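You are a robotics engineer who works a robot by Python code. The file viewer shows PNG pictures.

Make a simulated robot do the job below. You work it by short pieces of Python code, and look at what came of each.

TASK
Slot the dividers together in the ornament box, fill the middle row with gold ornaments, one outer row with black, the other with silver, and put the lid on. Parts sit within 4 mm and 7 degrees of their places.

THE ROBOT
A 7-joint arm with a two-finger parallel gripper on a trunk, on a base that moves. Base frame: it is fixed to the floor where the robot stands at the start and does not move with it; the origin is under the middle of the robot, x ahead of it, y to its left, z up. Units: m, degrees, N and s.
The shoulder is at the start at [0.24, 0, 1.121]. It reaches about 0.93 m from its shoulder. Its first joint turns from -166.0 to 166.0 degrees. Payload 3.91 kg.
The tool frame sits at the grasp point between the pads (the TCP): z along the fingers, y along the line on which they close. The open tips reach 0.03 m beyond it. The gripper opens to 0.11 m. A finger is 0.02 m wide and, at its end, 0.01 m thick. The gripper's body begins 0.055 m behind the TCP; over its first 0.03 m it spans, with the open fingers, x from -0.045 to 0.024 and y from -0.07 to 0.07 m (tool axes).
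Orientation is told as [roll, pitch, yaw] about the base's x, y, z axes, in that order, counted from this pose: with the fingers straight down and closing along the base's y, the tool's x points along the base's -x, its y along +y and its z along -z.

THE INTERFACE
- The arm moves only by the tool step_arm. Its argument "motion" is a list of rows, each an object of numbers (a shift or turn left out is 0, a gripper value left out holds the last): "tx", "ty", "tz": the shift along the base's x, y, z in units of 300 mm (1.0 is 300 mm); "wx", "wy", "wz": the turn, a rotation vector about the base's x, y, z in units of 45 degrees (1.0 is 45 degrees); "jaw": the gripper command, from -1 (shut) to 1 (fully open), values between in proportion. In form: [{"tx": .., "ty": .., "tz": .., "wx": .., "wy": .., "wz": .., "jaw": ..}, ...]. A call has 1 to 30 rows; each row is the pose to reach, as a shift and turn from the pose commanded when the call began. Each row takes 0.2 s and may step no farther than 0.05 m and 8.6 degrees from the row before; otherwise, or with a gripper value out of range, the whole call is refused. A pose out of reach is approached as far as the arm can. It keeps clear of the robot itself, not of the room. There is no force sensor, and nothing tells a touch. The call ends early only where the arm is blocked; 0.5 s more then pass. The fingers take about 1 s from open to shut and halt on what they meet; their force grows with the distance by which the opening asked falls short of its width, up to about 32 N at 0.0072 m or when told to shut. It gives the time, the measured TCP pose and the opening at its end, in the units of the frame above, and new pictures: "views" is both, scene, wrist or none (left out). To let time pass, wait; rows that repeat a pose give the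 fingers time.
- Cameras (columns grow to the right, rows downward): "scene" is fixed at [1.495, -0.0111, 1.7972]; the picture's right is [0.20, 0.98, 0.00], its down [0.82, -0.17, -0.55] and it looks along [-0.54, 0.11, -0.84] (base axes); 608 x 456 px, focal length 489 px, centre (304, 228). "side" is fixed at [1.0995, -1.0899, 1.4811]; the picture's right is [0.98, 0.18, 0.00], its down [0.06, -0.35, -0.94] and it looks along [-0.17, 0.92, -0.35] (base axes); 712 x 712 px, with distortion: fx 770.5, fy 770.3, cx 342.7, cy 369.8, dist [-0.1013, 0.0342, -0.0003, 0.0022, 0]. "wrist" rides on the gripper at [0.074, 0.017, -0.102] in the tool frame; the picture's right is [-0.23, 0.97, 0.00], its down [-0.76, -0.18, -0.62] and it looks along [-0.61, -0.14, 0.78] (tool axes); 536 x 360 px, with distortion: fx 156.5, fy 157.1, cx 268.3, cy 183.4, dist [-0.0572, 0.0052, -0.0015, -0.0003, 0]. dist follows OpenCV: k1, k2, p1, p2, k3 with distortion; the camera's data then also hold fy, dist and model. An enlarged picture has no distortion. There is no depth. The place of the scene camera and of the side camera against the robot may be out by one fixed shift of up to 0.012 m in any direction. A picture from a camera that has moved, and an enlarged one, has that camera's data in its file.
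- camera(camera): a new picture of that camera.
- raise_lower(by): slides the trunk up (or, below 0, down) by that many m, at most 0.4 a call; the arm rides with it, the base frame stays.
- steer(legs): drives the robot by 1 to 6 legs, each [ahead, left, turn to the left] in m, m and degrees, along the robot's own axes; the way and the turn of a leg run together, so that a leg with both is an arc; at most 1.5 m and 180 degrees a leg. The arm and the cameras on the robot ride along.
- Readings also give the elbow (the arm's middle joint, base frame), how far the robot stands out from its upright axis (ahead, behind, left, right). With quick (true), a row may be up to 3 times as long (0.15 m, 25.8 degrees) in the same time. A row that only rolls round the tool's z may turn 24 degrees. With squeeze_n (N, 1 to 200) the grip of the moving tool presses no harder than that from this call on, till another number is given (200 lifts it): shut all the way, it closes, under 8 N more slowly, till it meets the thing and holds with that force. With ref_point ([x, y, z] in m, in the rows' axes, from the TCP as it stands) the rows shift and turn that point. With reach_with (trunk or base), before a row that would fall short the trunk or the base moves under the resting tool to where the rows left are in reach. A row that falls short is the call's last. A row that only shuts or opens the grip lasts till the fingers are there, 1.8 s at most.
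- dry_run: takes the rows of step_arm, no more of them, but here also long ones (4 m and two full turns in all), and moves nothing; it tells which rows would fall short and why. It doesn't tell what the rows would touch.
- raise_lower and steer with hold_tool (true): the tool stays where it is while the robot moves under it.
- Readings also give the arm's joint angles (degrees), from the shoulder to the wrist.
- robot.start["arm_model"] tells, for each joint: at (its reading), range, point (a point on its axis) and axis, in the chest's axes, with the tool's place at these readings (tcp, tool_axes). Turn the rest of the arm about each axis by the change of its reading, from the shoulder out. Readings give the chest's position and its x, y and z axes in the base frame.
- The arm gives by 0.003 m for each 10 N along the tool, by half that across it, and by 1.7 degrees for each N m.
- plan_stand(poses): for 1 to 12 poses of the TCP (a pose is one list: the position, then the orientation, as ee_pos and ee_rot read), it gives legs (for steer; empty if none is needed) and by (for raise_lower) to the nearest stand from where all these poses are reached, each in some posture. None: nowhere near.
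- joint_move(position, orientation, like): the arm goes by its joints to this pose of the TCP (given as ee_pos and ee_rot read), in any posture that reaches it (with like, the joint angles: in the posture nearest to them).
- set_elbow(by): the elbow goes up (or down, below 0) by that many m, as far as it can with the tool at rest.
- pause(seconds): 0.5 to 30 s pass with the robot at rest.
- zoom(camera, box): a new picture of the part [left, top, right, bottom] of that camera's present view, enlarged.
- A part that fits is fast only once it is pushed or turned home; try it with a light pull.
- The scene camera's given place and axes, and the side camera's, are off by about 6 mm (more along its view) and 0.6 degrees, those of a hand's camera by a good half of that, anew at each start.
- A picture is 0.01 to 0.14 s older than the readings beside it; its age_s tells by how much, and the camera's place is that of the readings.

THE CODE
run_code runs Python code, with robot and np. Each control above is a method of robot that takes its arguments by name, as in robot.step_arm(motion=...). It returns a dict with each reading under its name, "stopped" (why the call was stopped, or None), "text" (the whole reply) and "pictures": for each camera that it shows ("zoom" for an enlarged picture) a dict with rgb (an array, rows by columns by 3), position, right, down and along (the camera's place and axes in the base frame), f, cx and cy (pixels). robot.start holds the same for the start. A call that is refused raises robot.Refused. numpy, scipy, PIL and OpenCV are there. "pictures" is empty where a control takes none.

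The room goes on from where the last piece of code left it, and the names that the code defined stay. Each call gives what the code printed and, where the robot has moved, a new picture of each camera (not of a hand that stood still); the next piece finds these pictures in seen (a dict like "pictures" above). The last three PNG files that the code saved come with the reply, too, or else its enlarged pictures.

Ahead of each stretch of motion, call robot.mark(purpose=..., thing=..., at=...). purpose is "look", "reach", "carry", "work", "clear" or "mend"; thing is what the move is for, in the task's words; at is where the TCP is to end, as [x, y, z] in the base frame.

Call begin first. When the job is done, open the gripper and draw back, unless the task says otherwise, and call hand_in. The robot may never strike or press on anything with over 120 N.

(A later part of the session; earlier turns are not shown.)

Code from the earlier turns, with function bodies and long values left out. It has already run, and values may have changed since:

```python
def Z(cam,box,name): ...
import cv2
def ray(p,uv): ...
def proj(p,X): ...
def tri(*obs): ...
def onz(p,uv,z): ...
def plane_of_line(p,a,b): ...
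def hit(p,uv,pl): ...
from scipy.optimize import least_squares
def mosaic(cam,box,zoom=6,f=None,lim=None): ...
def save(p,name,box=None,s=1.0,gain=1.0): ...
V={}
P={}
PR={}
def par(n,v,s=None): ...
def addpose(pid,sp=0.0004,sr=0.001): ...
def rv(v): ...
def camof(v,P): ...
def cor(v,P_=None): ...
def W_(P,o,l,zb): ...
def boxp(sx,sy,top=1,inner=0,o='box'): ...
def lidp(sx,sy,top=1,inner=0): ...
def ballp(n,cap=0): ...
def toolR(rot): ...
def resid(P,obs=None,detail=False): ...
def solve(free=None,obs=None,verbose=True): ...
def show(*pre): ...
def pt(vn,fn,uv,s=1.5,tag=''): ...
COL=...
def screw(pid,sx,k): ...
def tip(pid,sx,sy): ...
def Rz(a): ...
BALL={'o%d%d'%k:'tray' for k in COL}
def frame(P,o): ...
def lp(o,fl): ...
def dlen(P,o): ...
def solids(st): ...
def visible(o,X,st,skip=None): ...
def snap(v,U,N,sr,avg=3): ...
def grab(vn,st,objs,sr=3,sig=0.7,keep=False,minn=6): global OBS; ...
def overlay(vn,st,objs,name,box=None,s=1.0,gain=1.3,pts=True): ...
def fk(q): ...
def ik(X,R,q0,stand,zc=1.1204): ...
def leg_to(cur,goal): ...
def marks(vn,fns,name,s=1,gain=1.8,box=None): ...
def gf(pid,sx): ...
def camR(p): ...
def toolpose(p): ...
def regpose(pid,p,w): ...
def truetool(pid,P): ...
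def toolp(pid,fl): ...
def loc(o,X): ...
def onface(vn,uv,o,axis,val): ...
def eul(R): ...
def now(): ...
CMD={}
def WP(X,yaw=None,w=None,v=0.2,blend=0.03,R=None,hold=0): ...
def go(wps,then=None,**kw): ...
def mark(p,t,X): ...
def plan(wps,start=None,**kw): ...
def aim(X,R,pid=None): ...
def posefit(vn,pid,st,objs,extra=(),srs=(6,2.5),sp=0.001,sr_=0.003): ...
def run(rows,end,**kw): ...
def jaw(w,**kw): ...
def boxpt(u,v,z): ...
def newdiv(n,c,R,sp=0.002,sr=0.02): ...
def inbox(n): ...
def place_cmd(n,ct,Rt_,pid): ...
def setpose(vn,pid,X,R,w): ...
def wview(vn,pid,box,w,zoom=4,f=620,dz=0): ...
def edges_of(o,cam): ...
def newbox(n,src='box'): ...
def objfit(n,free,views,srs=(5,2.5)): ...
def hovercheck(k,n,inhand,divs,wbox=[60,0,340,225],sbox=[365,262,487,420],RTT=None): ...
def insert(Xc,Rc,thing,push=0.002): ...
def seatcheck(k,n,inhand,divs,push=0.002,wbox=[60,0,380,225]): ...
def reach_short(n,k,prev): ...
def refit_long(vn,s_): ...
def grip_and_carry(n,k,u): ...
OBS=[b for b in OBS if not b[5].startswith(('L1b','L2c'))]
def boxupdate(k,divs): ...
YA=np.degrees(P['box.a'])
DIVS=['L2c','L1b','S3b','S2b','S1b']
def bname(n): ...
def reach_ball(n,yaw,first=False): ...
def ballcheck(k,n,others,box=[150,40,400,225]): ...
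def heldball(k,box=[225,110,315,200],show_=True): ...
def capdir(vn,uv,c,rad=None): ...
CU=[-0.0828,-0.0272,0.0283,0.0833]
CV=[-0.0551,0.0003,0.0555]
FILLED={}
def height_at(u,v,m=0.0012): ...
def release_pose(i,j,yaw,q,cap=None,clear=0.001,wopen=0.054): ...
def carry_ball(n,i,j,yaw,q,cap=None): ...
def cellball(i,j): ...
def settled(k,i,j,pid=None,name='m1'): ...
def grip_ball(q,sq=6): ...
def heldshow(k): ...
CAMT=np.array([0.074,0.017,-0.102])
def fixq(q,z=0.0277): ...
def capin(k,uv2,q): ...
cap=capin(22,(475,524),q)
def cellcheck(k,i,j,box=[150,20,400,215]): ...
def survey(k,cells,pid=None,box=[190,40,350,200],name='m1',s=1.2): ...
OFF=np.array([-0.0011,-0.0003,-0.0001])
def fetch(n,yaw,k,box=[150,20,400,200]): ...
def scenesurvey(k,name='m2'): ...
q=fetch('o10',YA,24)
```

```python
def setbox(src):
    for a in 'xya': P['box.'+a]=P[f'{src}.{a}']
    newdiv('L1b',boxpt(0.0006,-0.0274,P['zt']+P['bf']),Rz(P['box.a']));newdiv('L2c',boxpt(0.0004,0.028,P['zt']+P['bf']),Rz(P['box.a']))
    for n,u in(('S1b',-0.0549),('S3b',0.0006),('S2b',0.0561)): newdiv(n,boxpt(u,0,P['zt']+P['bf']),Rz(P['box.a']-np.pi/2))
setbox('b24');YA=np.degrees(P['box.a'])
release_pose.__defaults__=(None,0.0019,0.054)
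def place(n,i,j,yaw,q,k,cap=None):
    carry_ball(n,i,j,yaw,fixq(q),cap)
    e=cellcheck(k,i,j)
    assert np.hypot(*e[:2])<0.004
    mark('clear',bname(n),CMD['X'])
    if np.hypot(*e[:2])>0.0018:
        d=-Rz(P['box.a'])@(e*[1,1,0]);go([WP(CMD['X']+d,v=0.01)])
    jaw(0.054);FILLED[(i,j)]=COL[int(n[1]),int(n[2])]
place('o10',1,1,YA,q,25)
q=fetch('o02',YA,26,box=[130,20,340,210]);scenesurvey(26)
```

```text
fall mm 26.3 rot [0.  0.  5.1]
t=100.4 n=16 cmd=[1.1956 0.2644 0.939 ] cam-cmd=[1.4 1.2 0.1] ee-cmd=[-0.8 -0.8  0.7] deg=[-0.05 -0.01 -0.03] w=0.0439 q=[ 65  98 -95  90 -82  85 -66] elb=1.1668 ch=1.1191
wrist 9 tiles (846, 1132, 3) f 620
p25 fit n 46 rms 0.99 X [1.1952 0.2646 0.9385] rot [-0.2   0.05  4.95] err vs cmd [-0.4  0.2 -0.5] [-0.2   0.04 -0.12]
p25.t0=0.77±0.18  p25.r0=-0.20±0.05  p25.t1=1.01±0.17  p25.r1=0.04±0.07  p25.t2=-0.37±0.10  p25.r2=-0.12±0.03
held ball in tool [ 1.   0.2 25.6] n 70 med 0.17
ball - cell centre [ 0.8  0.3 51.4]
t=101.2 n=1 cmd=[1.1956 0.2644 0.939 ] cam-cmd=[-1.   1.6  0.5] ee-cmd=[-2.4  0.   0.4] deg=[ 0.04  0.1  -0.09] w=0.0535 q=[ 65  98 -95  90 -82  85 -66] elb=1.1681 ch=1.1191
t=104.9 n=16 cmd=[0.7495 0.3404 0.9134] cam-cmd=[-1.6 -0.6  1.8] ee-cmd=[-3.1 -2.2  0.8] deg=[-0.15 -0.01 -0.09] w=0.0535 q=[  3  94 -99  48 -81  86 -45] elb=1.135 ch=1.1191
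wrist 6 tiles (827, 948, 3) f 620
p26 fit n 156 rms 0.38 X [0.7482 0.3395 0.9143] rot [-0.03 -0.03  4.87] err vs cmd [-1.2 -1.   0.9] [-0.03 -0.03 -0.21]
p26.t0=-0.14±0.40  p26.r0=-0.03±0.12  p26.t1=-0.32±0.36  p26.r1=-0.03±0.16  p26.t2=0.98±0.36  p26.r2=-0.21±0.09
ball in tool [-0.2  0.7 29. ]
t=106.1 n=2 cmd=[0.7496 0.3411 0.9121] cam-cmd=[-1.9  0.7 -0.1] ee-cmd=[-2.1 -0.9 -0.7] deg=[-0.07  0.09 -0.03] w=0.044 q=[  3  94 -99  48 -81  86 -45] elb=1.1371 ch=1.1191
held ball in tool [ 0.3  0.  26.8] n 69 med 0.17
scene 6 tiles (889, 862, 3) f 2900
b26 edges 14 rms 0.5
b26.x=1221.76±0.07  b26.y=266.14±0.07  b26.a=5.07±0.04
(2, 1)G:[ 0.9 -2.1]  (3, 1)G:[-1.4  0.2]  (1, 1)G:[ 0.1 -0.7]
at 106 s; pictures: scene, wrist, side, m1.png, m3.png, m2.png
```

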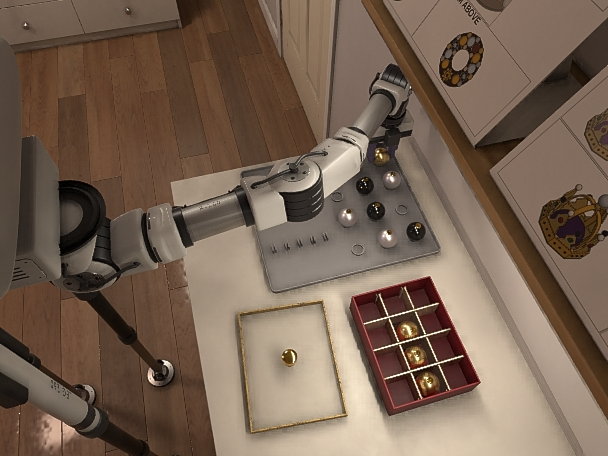

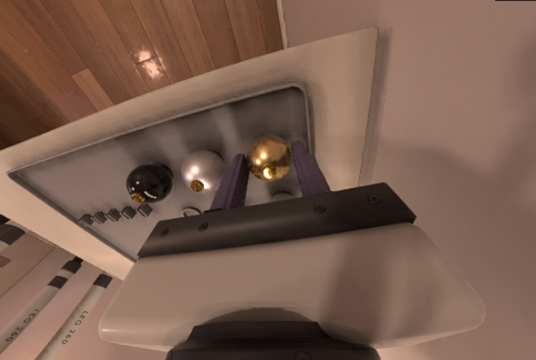

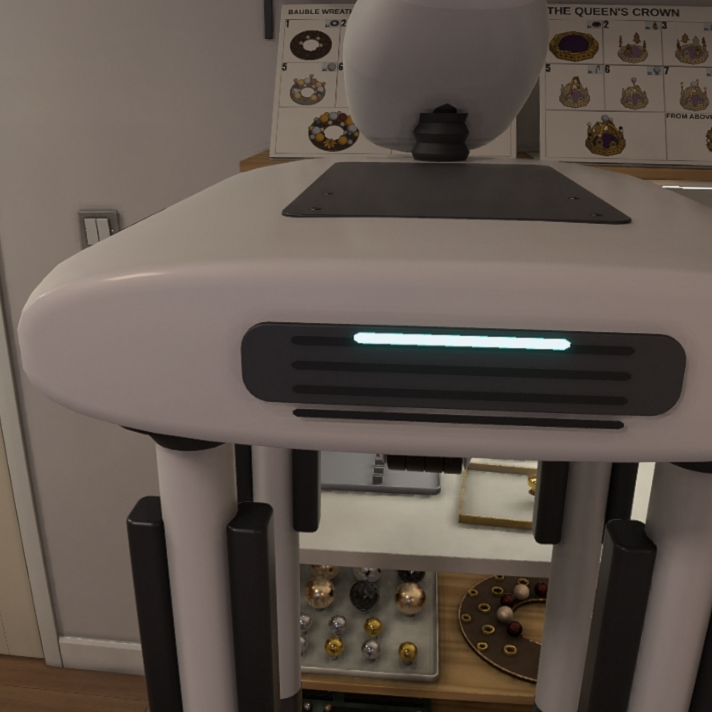

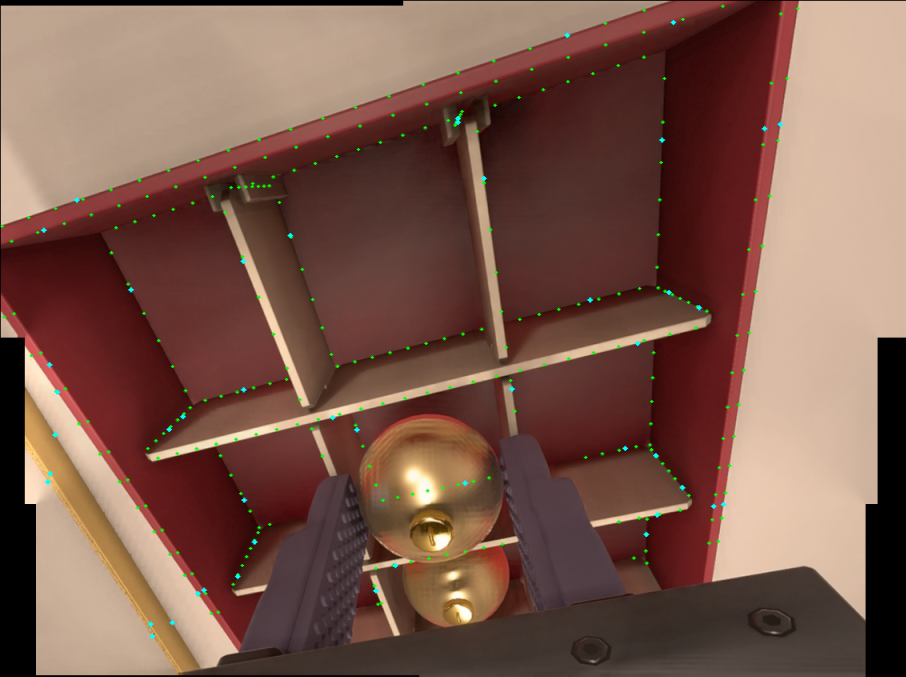

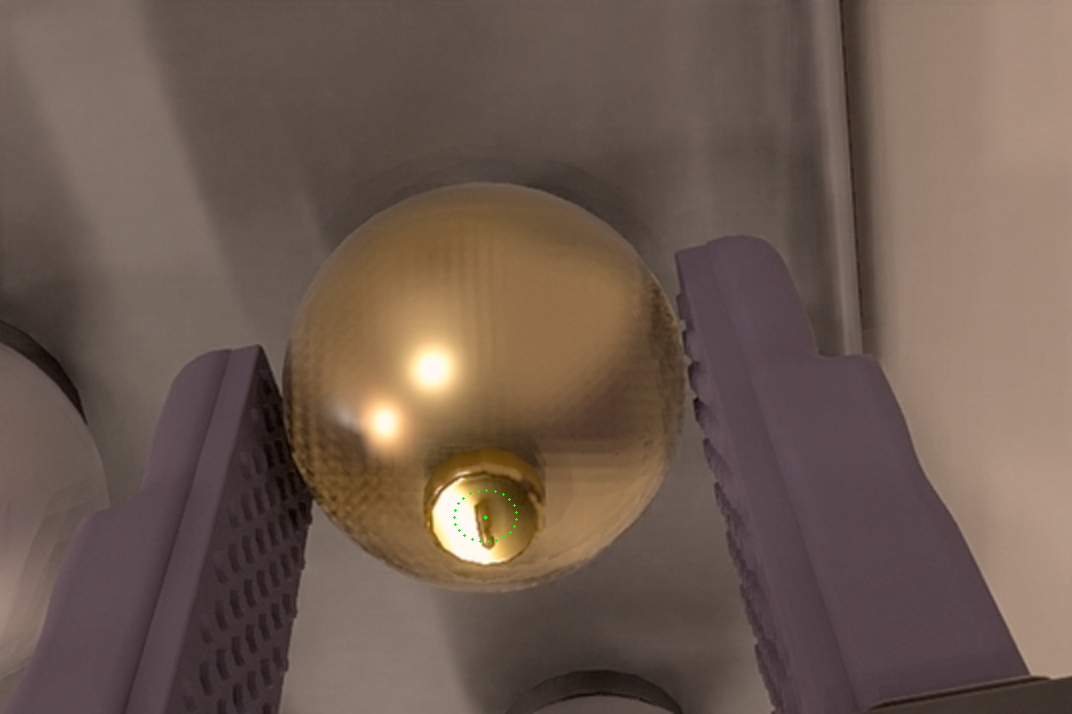

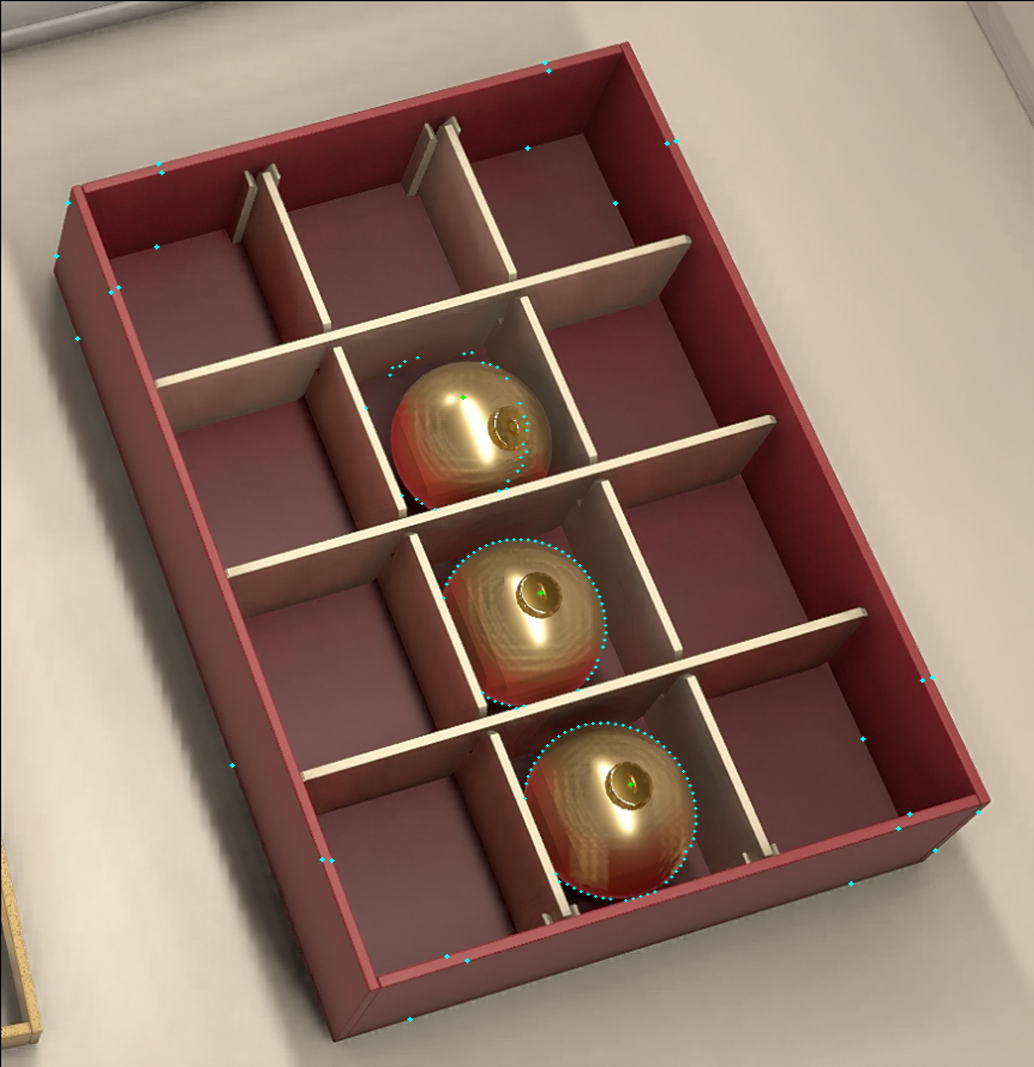

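```python
n='oc11';st=dict(rims=['box'],divs=DIVS,balls=[f'oc{a}{b}' for a,b in FILLED])
c=onz(cor(V['sc26']),(471/1.2,441/1.2),ballp(n)(P)[2]);P[n+'.x'],P[n+'.y']=c[:2];PR[n+'.x']=(c[0],0.005);PR[n+'.y']=(c[1],0.005)
for sr in(5,2.5): grab('sc26',st,[n],sr);solve([n+'.x',n+'.y'],[b for b in OBS if b[5].startswith(n)],verbose=False)
print((loc('box',ballp(n)(P))-[CU[1],CV[1],0])*1e3)
d=Rz(P['box.a']).T@capdir('sc26',(510/1.2,429/1.2),ballp(n)(P),0.0244);print(d,np.degrees(np.arccos(d[2])))
z=Z('scene',[388,312,432,345],'m1');save(z,'m1',s=2,gain=1.4)
```

```text
[ 5.0334  4.3437 25.9211]
[0.2718 0.1623 0.9486] 18.453997280267643
m1 (456, 608, 3) {'position': array([ 1.495 , -0.0111,  1.7972]), 'right': array([0.2015, 0.9795, 0.    ]), 'down': array([ 0.8193, -0.1685, -0.5481]), 'along': array([-0.5369,  0.1104, -0.8364]), 'f': 6755.1, 'cx': -1160.7, 'cy': -1160.7, 'age_s': 0.05}
at 106 s; pictures: m1.png
```

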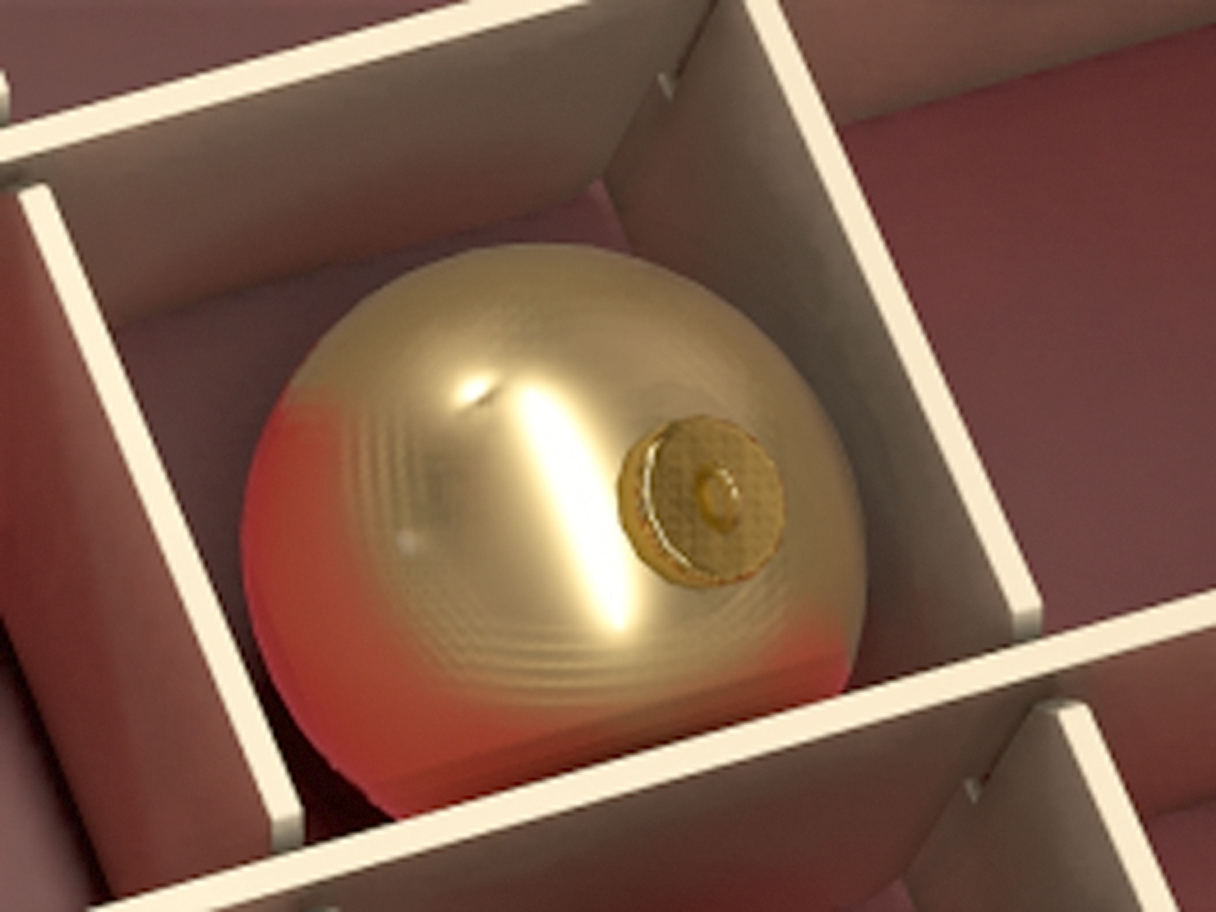

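```python
g=CMD['X']+[0,0,0.024]
mark('mend','gold ornament',g+OFF)
r=jaw(0.052)
rows,end=plan([WP(g,v=0.05)]);rows.append(dict(rows[-1],jaw=0.022/0.055-1));r=run(rows,dict(end,w=0.022))
q=ballcheck(27,'o02',list(BALL),box=[130,20,340,210])
```

```text
t=106.7 n=1 cmd=[0.7496 0.3411 0.9121] cam-cmd=[-1.9  0.7 -0.1] ee-cmd=[-2.1 -0.9 -0.7] deg=[-0.07  0.09 -0.02] w=0.0519 q=[  2  94 -99  48 -81  86 -45] elb=1.1371 ch=1.1191
t=110.0 n=4 cmd=[0.7496 0.3411 0.9361] cam-cmd=[-1.3  1.   0.7] ee-cmd=[-0.5 -0.9  0.5] deg=[-0.16 -0.   -0.05] w=0.0239 q=[  3  96 -98  48 -80  88 -46] elb=1.1488 ch=1.1191
wrist 6 tiles (827, 948, 3) f 620
p27 fit n 177 rms 0.34 X [0.7492 0.3405 0.9366] rot [ 0.05 -0.06  4.9 ] err vs cmd [-0.3 -0.6  0.4] [ 0.06 -0.06 -0.17]
p27.t0=0.68±0.38  p27.r0=0.06±0.12  p27.t1=-0.15±0.40  p27.r1=-0.06±0.14  p27.t2=0.45±0.40  p27.r2=-0.17±0.08
ball in tool [ 0.9506 -0.3721 51.2955]
at 110 s; pictures: scene, wrist, side, m1.png
```

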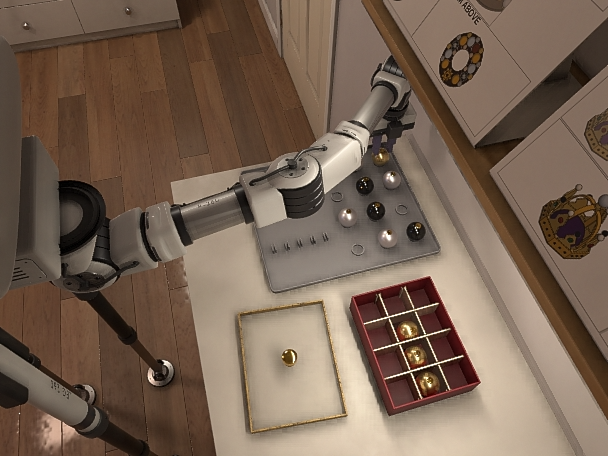

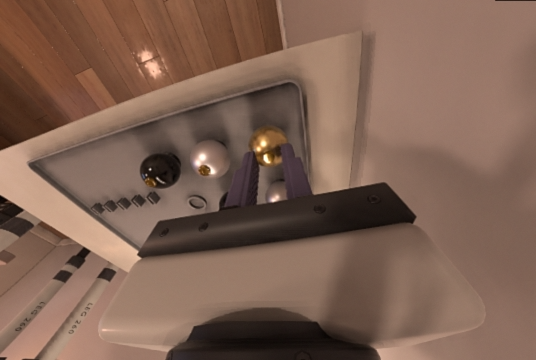

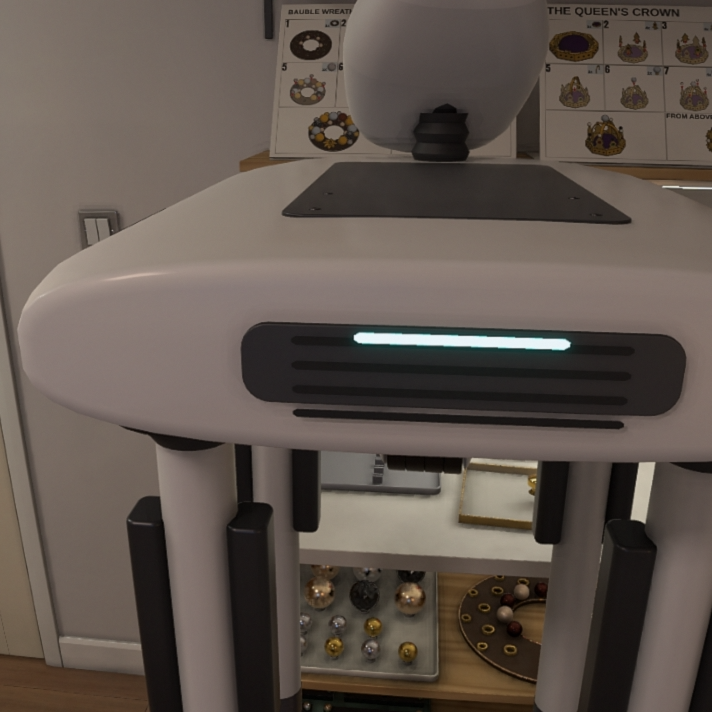

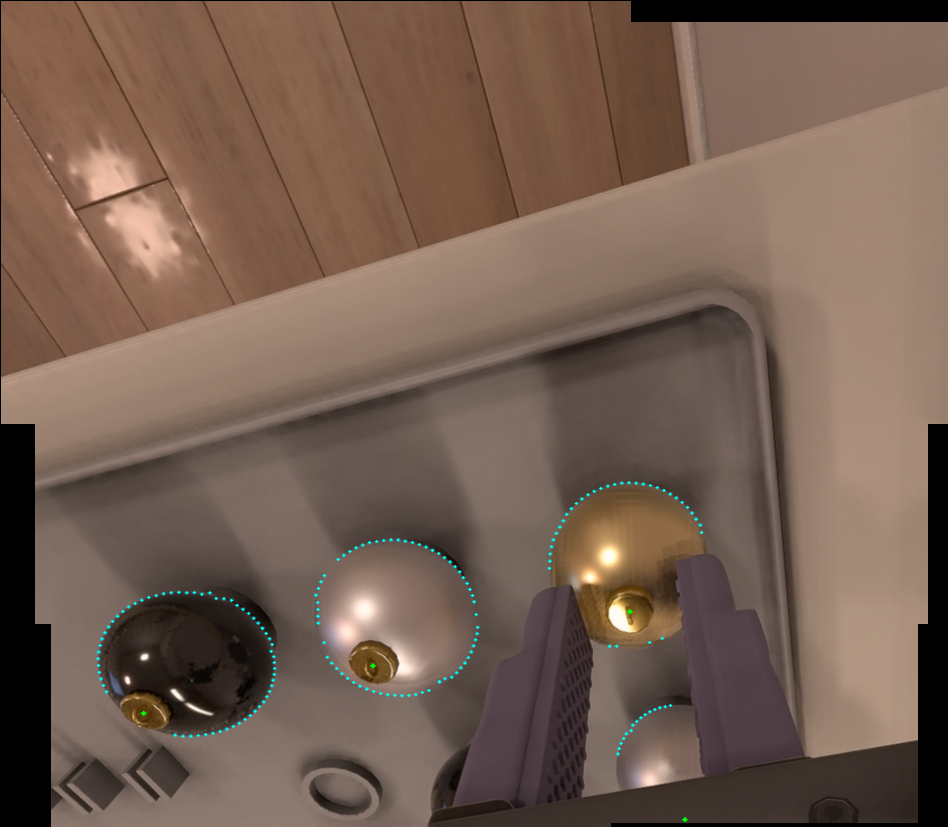

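```python
r=jaw(0,squeeze_n=6)
z=Z('wrist',[225,115,315,185],'m1');save(z,'m1',s=2.2,gain=1.5)
z=Z('scene',[360,130,410,168],'m2');save(z,'m2',s=1.5,gain=1.6)
```

```text
t=111.8 n=1 cmd=[0.7496 0.3411 0.9361] cam-cmd=[-2.   0.9  1. ] ee-cmd=[-0.6 -1.4  1. ] deg=[-0.02  0.12  0.07] w=0.0109 q=[  3  96 -98  48 -80  88 -45] elb=1.1488 ch=1.1192
m1 (357, 536, 3) {'position': array([0.6729, 0.3522, 1.0396]), 'right': array([ 0.1389,  0.9903, -0.0008]), 'down': array([ 0.7757, -0.1082,  0.6218]), 'along': array([ 0.6157, -0.087 , -0.7831]), 'f': 791.2, 'cx': 259.0, 'cy': 349.0, 'age_s': 0.024}
m2 (456, 608, 3) {'position': array([ 1.495 , -0.0111,  1.7972]), 'right': array([0.2015, 0.9795, 0.    ]), 'down': array([ 0.8193, -0.1685, -0.5481]), 'along': array([-0.5369,  0.1104, -0.8364]), 'f': 5866.2, 'cx': -668.0, 'cy': 1176.0, 'age_s': 0.023}
at 112 s; pictures: scene, wrist, side, m1.png, m2.png
```

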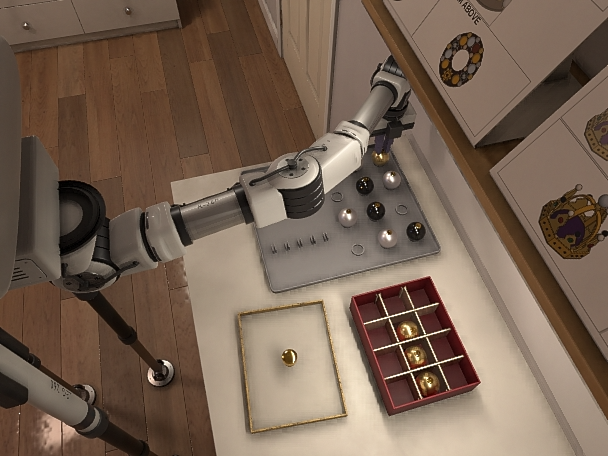

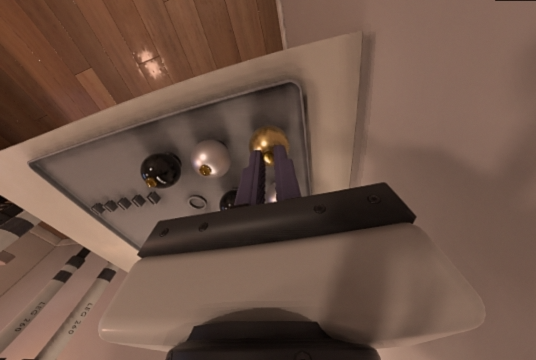

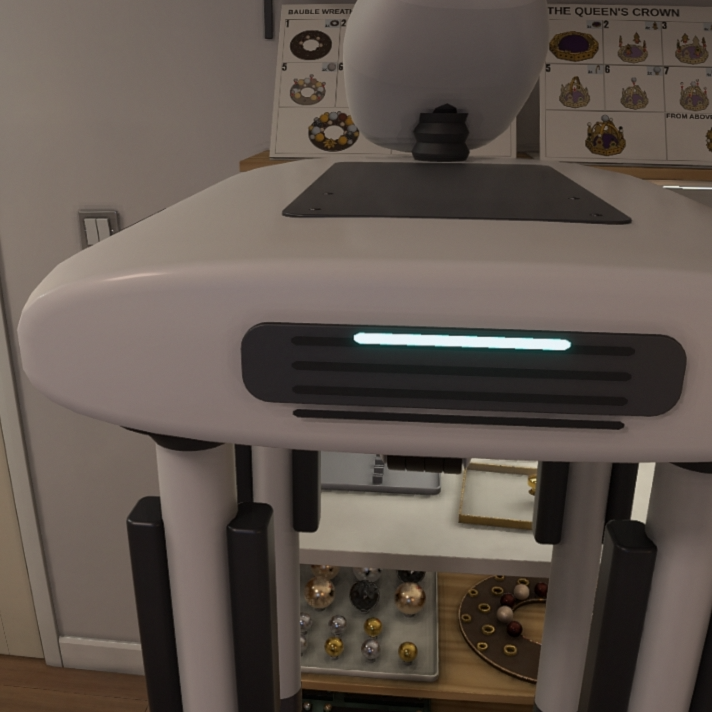

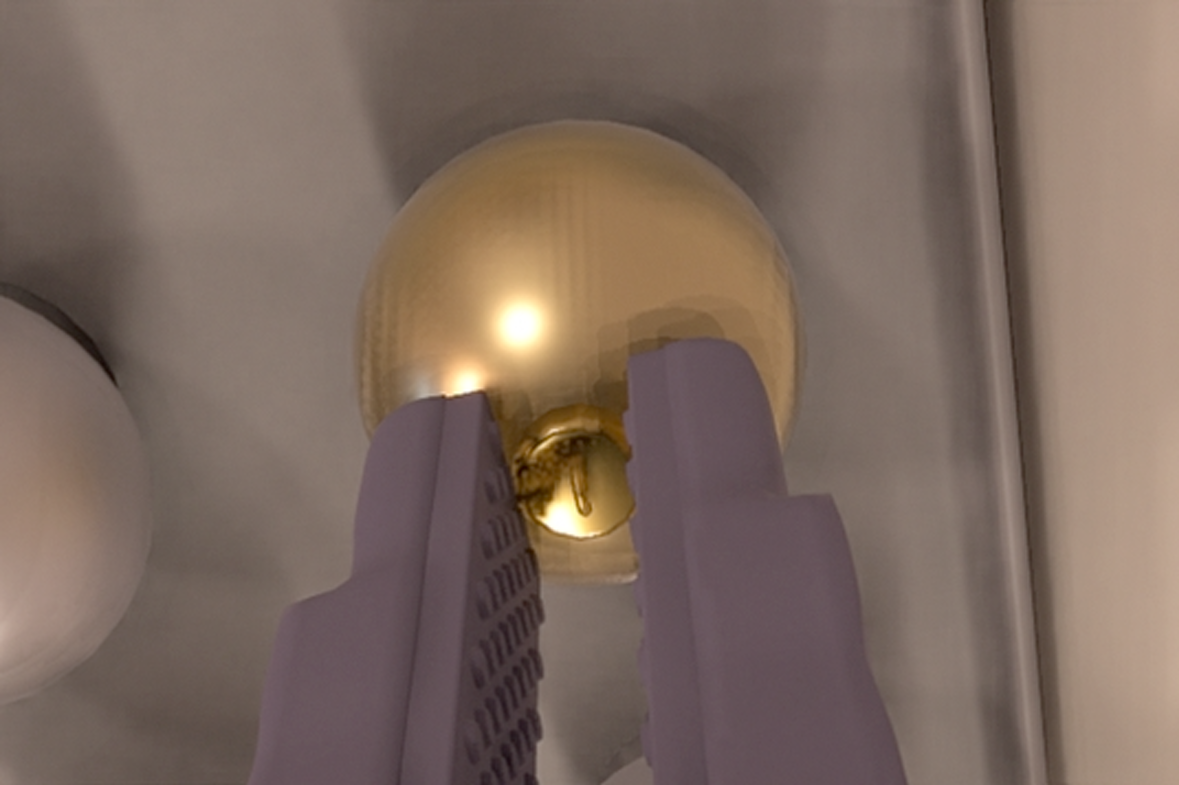

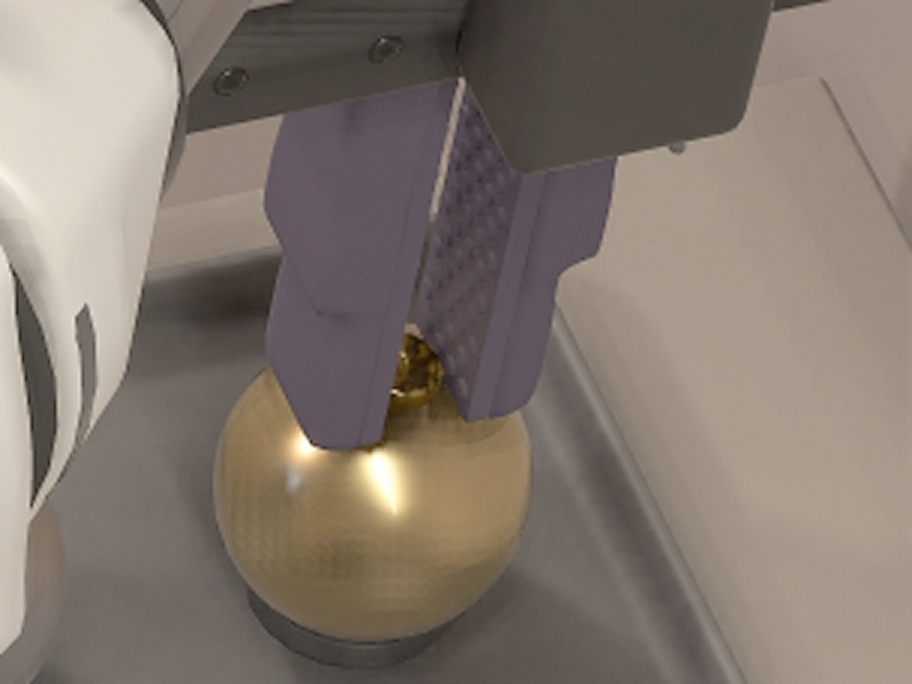

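```python
def hang(k,name='m3',q0=None):
    "centre of a ball that hangs by its cap, in the tool frame"
    vn=f'h{k}';z=robot.zoom(camera='wrist',box=[225,110,315,180])['pictures']['zoom'];z['cam']='wrist';V[vn]=z;setpose(vn,f'q{k}',CMD['X']+OFF,CMD['R'],0.011)
    X,R=truetool(f'q{k}',P);w=cor(z);o=w['position'];q0=np.array([0,0,0.0513]) if q0 is None else q0;c=X+R@q0;r_=0.02175
    st=dict(rims=[],divs=[],balls=[],pose=f'q{k}',wrist=1)
    for sr in(12,5,2.5):
        d=c-o;Dn=np.linalg.norm(d);d/=Dn;e1=np.cross(d,R[:,1]);e1/=np.linalg.norm(e1);e2=np.cross(d,e1)
        th=np.linspace(0,2*np.pi,120,endpoint=False);rad=np.cos(th)[:,None]*e1+np.sin(th)[:,None]*e2
        Xs=c-d*r_*r_/Dn+rad*r_*np.sqrt(1-r_*r_/Dn**2);U=proj(w,Xs);T=np.roll(U,-1,0)-np.roll(U,1,0);N=np.c_[T[:,1],-T[:,0]];N/=np.linalg.norm(N,axis=1)[:,None]
        off,ok,b=snap(z,U,N,sr,1.5);ok&=visible(o,Xs,st)
        U=(U+off[:,None]*N)[ok];dd=np.array([ray(w,u)[1] for u in U])
        def f(x):
            cc=X+R@x-o;D_=np.linalg.norm(cc);return np.r_[(np.arccos(dd@cc/D_)-np.arcsin(r_/D_))*z['f'],(x-q0)/[0.005,0.005,0.0004]]
        s=least_squares(f,R.T@(c-X),loss='cauchy',f_scale=0.7,x_scale=1e-3);c=X+R@s.x
    q=fixq(s.x,q0[2]);print('hanging ball in tool',(s.x*1e3).round(1),'->',(q*1e3).round(1),'n',len(U),'med',np.median(np.abs(s.fun)).round(2))
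    im=cv2.resize((255*(z['rgb']/255.)**(1/1.4)).astype(np.uint8),None,fx=1.5,fy=1.5,interpolation=cv2.INTER_CUBIC)
    for u in U: cv2.circle(im,(int(u[0]*1.5),int(u[1]*1.5)),1,(0,255,255),-1)
    if name: save(im,name)
    return q
q=hang(27,'m2')
mark('carry','gold ornament',boxpt(CU[0],CV[1],0.9366))
r=go([WP(CMD['X']+[0,0,0.012],v=0.04)])
q=hang(28)
```

```text
hanging ball in tool [ 0.8  0.1 51.5] -> [ 0.9  0.2 51.3] n 57 med 0.13
t=112.6 n=2 cmd=[0.7496 0.3411 0.9481] cam-cmd=[-0.2  0.9  0.5] ee-cmd=[-2.5  0.   0.4] deg=[-0.04  0.1  -0.08] w=0.0109 q=[  3  96 -98  47 -80  89 -46] elb=1.1533 ch=1.1191
hanging ball in tool [-0.1 -0.2 55. ] -> [ 1.6  0.2 51.3] n 51 med 0.59
at 113 s; pictures: scene, wrist, side, m2.png, m3.png
```

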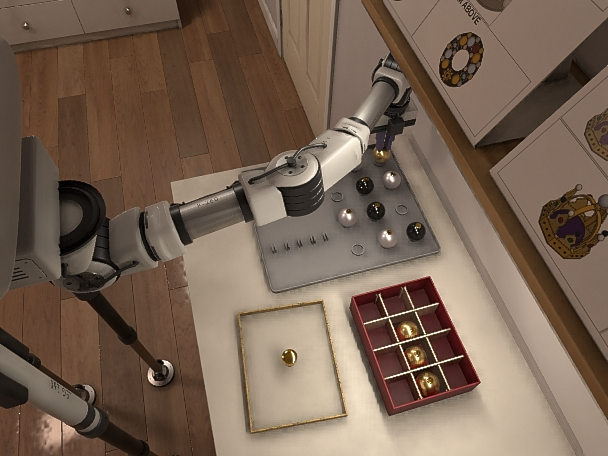

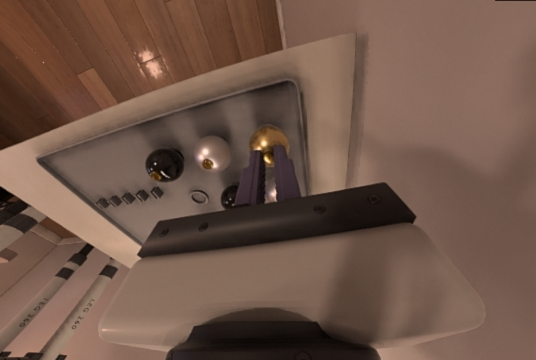

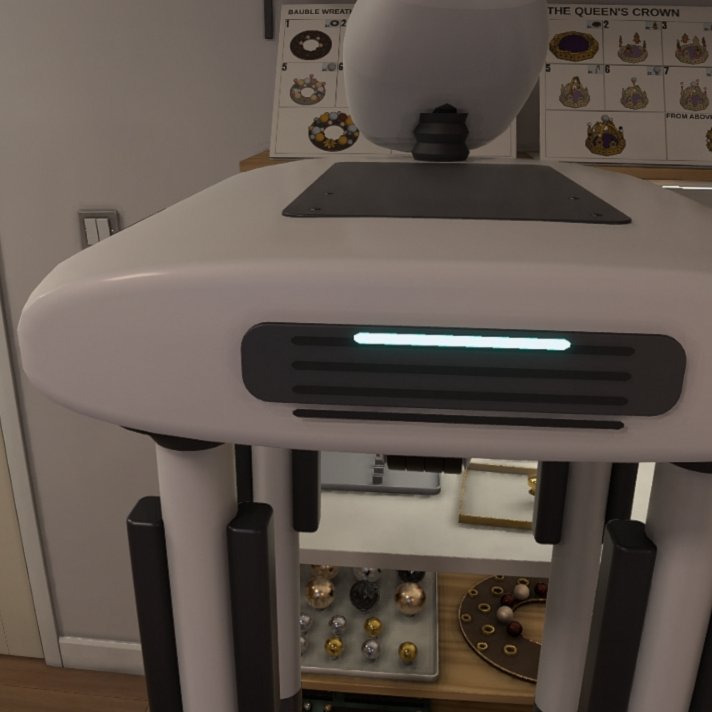

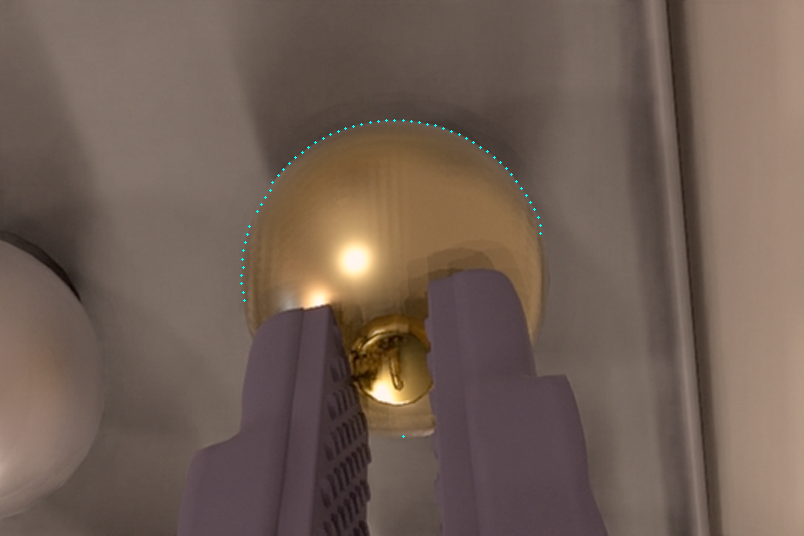

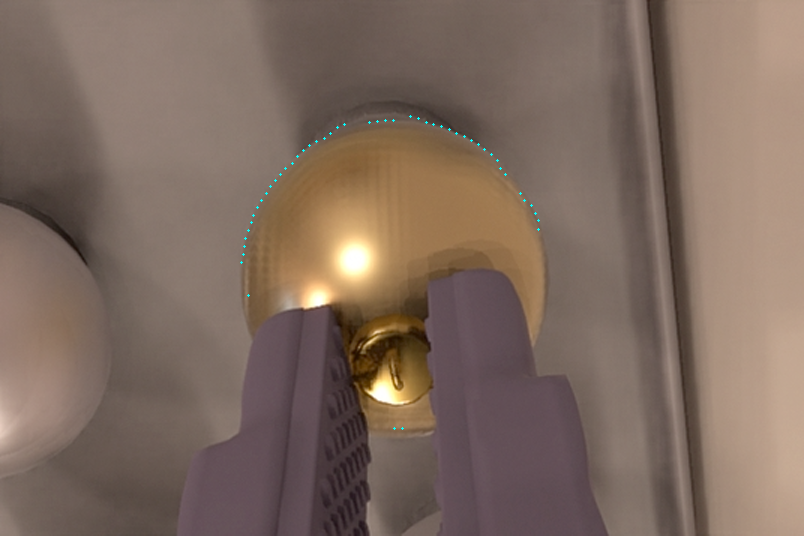

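```python
ZB=P['zt']+P['bf']+P['bz']
def carry_cap(n,i,j,q):
    R=toolR([0,0,YA]);X=boxpt(CU[i],CV[j],ZB+0.0005)-R@q;mark('carry',bname(n),X);Xc=X-OFF+[0,0,0.0003]
    r=go([WP(np.r_[CMD['X'][:2],1.008],v=0.11,blend=0.022),WP(np.r_[Xc[:2],1.008],R=R,v=0.2,blend=0.018),WP(Xc+[0,0,0.008],v=0.08,blend=0),WP(Xc,v=0.03)])
    del BALL[n];assert r['gripper_width']>0.009;return r
def capcheck(k,i,j,q,box=[150,20,400,215]):
    wview(f'w{k}',f'p{k}',box,0.011);n=cellball(i,j)
    st=dict(rims=['box','lid'],divs=DIVS,balls=[f'oc{a}{b}' for a,b in FILLED]+[n],pose=f'p{k}',wrist=1)
    posefit(f'w{k}',f'p{k}',st,['box','lid']+DIVS,srs=(8,4,2.5));overlay(f'w{k}',st,['box']+DIVS,'m1',s=0.9)
    X,R=truetool(f'p{k}',P);e=loc('box',X+R@q)-[CU[i],CV[j],ZB-P['zt']];print('ball - place',(e*1e3).round(1));return e
q=np.array([0.0009,0.0002,0.0513])
r=carry_cap('o02',0,1,q);e=capcheck(29,0,1,q);_=hang(29)
```

```text
t=116.5 n=18 cmd=[1.1413 0.2593 0.9371] cam-cmd=[-0.5 -0.1 -1.1] ee-cmd=[-0.8 -1.6 -0.5] deg=[-0.16  0.09 -0.05] w=0.0109 q=[ 62  98 -94  94 -82  85 -58] elb=1.1705 ch=1.1191
wrist 9 tiles (846, 1132, 3) f 620
p29 fit n 38 rms 0.83 X [1.1407 0.2586 0.9367] rot [-0.06  0.11  4.99] err vs cmd [-0.5 -0.7 -0.4] [-0.07  0.1  -0.08]
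p29.t0=0.77±0.20  p29.r0=-0.07±0.06  p29.t1=-0.18±0.23  p29.r1=0.10±0.08  p29.t2=-0.19±0.14  p29.r2=-0.08±0.04
ball - place [ 0.4 -0.5  0.5]
hanging ball in tool [ 1.   0.1 50.7] -> [ 0.7 -0.  51.3] n 33 med 0.24
at 117 s; pictures: scene, wrist, side, m1.png, m3.png
```

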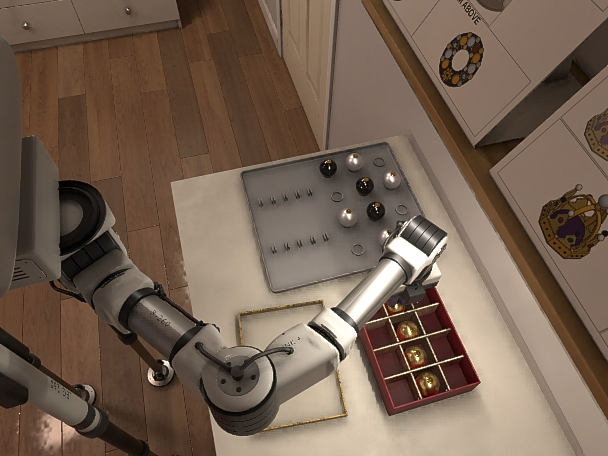

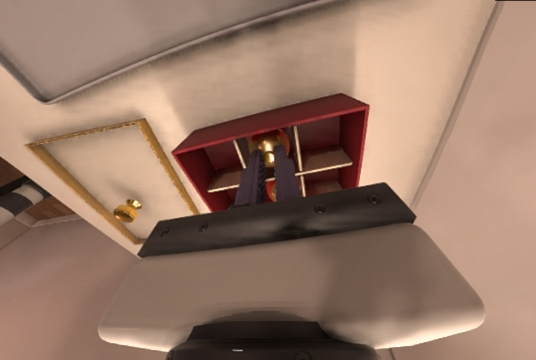

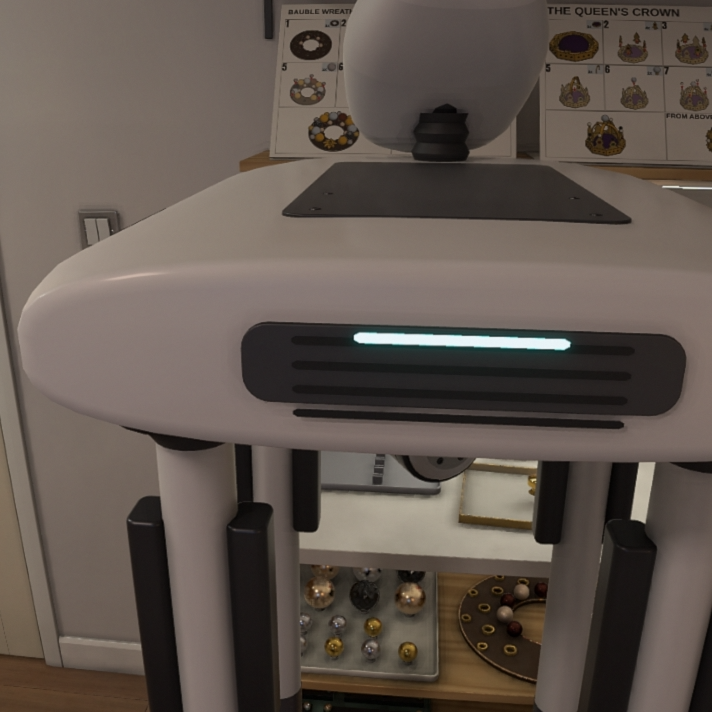

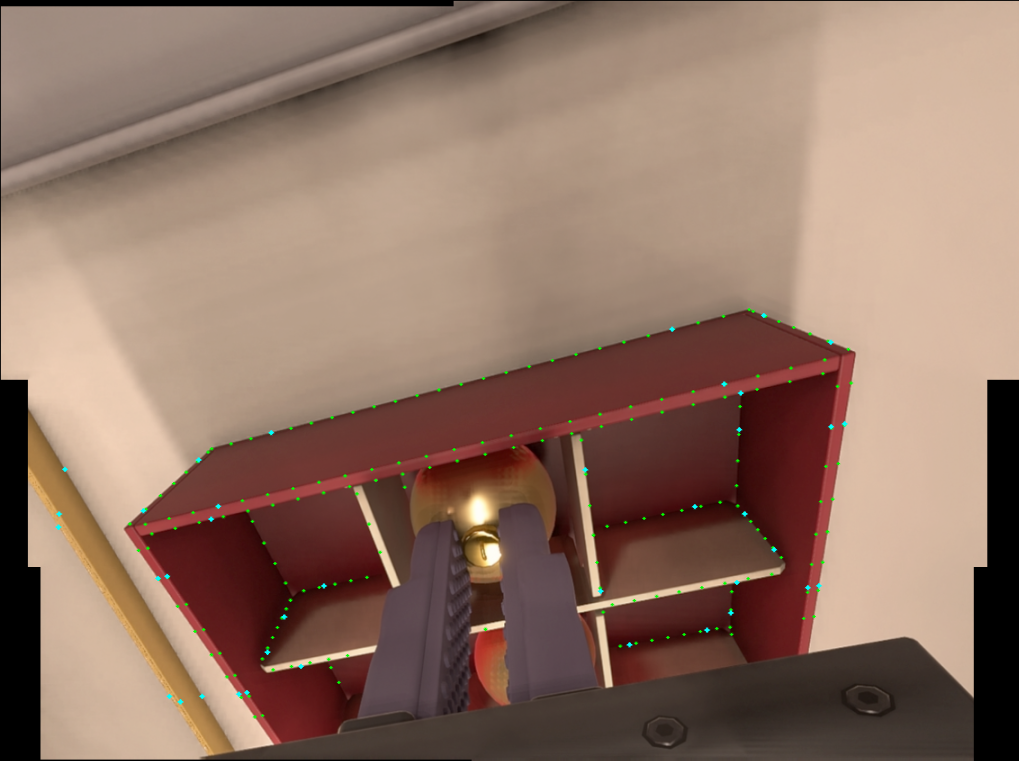

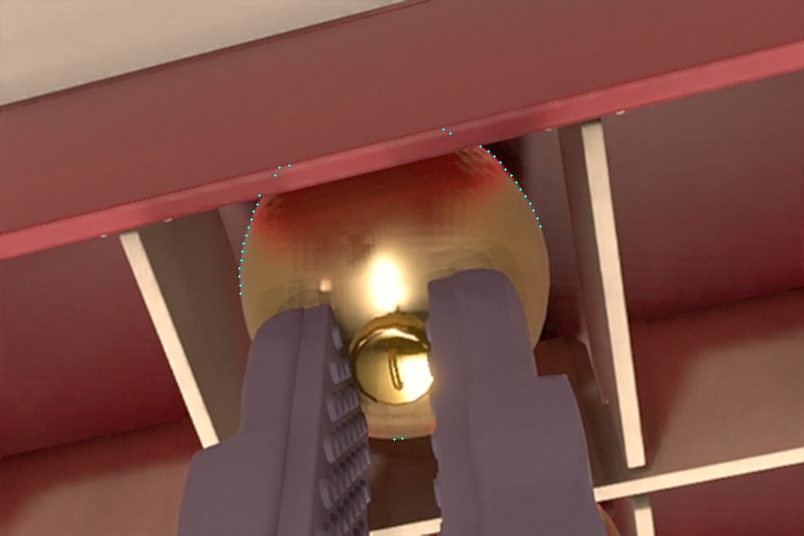

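```python
mark('clear','gold ornament',CMD['X'])
r=jaw(0.017);FILLED[(0,1)]='G'
Rb=Rz(P['box.a']);cb=ballp('oc11')(P).copy();cb[2]=ZB;cd=Rb@d/np.linalg.norm(d);print(cb,cd)
def mendpose(cb,cd,sh=0.005,depth=0.0513):
    az=np.degrees(np.arctan2(cd[1],cd[0]));R0=toolR([0,0,az]);ax=np.cross([0,0,1.],cd);R=rv(ax/np.linalg.norm(ax)*np.arccos(cd[2]))@R0
    q=np.array([-sh,0,depth]);return cb-R@q,R,R0,q
Xm,Rm,R0,qm=mendpose(cb,cd,0.0055)
def finger_clear(X,R,w):
    xs,ys,zs=np.meshgrid(np.linspace(-.01,.01,11),np.linspace(w/2,w/2+0.0105,8),np.linspace(0.015,0.0302,16));pts=np.c_[xs.ravel(),ys.ravel(),zs.ravel()];pts=np.r_[pts,pts*[1,-1,1]]
    L=loc('box',X+pts@R.T);L=L[L[:,2]<0.0478]
    return min(np.min(np.abs(L[:,0][:,None]-[-0.0549,0.0006,0.0561])),np.min(np.abs(L[:,1][:,None]-[-0.0274,0.028])))-0.0012
print('side clearance mm',finger_clear(Xm,Rm,0.017)*1e3,eul(Rm))
mark('mend','gold ornament',Xm)
r=go([WP(CMD['X']+[0,0,0.028],v=0.08,blend=0.012),WP(Xm-OFF+cd*0.028,R=Rm,v=0.1,blend=0.008),WP(Xm-OFF+cd*0.011,v=0.05)])
wview('w30','p30',[150,20,400,215],0.017)
st=dict(rims=['box','lid'],divs=DIVS,balls=[f'oc{a}{b}' for a,b in FILLED],pose='p30',wrist=1)
posefit('w30','p30',st,['box','lid']+DIVS,srs=(8,4,2.5))
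for n in('oc11','oc01'):
    for sr in(8,3): grab('w30',st,[n],sr);solve([n+'.x',n+'.y'],[b for b in OBS if b[5].startswith(n)],verbose=False)
    print(n,(loc('box',ballp(n)(P))-[CU[int(n[2])],CV[1],0])*1e3)
overlay('w30',st,['box','oc11','oc01']+DIVS,'m1',s=1.4)
print(proj(cor(V['w30']),cb+cd*0.0244)*1.4)
```

```text
t=117.3 n=1 cmd=[1.1413 0.2593 0.9371] cam-cmd=[-0.5 -0.  -0.9] ee-cmd=[-0.8 -1.6 -0.4] deg=[-0.15  0.09 -0.05] w=0.017 q=[ 62  98 -94  94 -82  85 -58] elb=1.1705 ch=1.1191
[1.1993 0.2688 0.8849] [0.2564 0.1857 0.9486]
side clearance mm -0.26271868859741054 [ 0.     18.454  35.9192]
t=119.4 n=8 cmd=[1.2121 0.2776 0.9459] cam-cmd=[-0.2  0.7 -2.4] ee-cmd=[-0.4 -0.1 -0.6] deg=[-0.2   0.1  -0.03] w=0.017 q=[  60   92  -89   70  -71   98 -109] elb=1.1273 ch=1.1191
wrist 9 tiles (846, 1132, 3) f 620
p30 fit n 48 rms 0.93 X [1.2119 0.2772 0.9449] rot [-0.1  18.62 35.78] err vs cmd [-0.2 -0.4 -0.9] [-0.18  0.07 -0.11]
p30.t0=1.06±0.21  p30.r0=-0.18±0.05  p30.t1=0.34±0.19  p30.r1=0.07±0.06  p30.t2=-0.77±0.08  p30.r2=-0.11±0.03
oc11 [ 5.0938  4.3866 25.9211]
oc01 [ 0.8076 -0.6097 25.9211]
[[761.7281 852.6293]]
at 119 s; pictures: scene, wrist, side, m1.png
```

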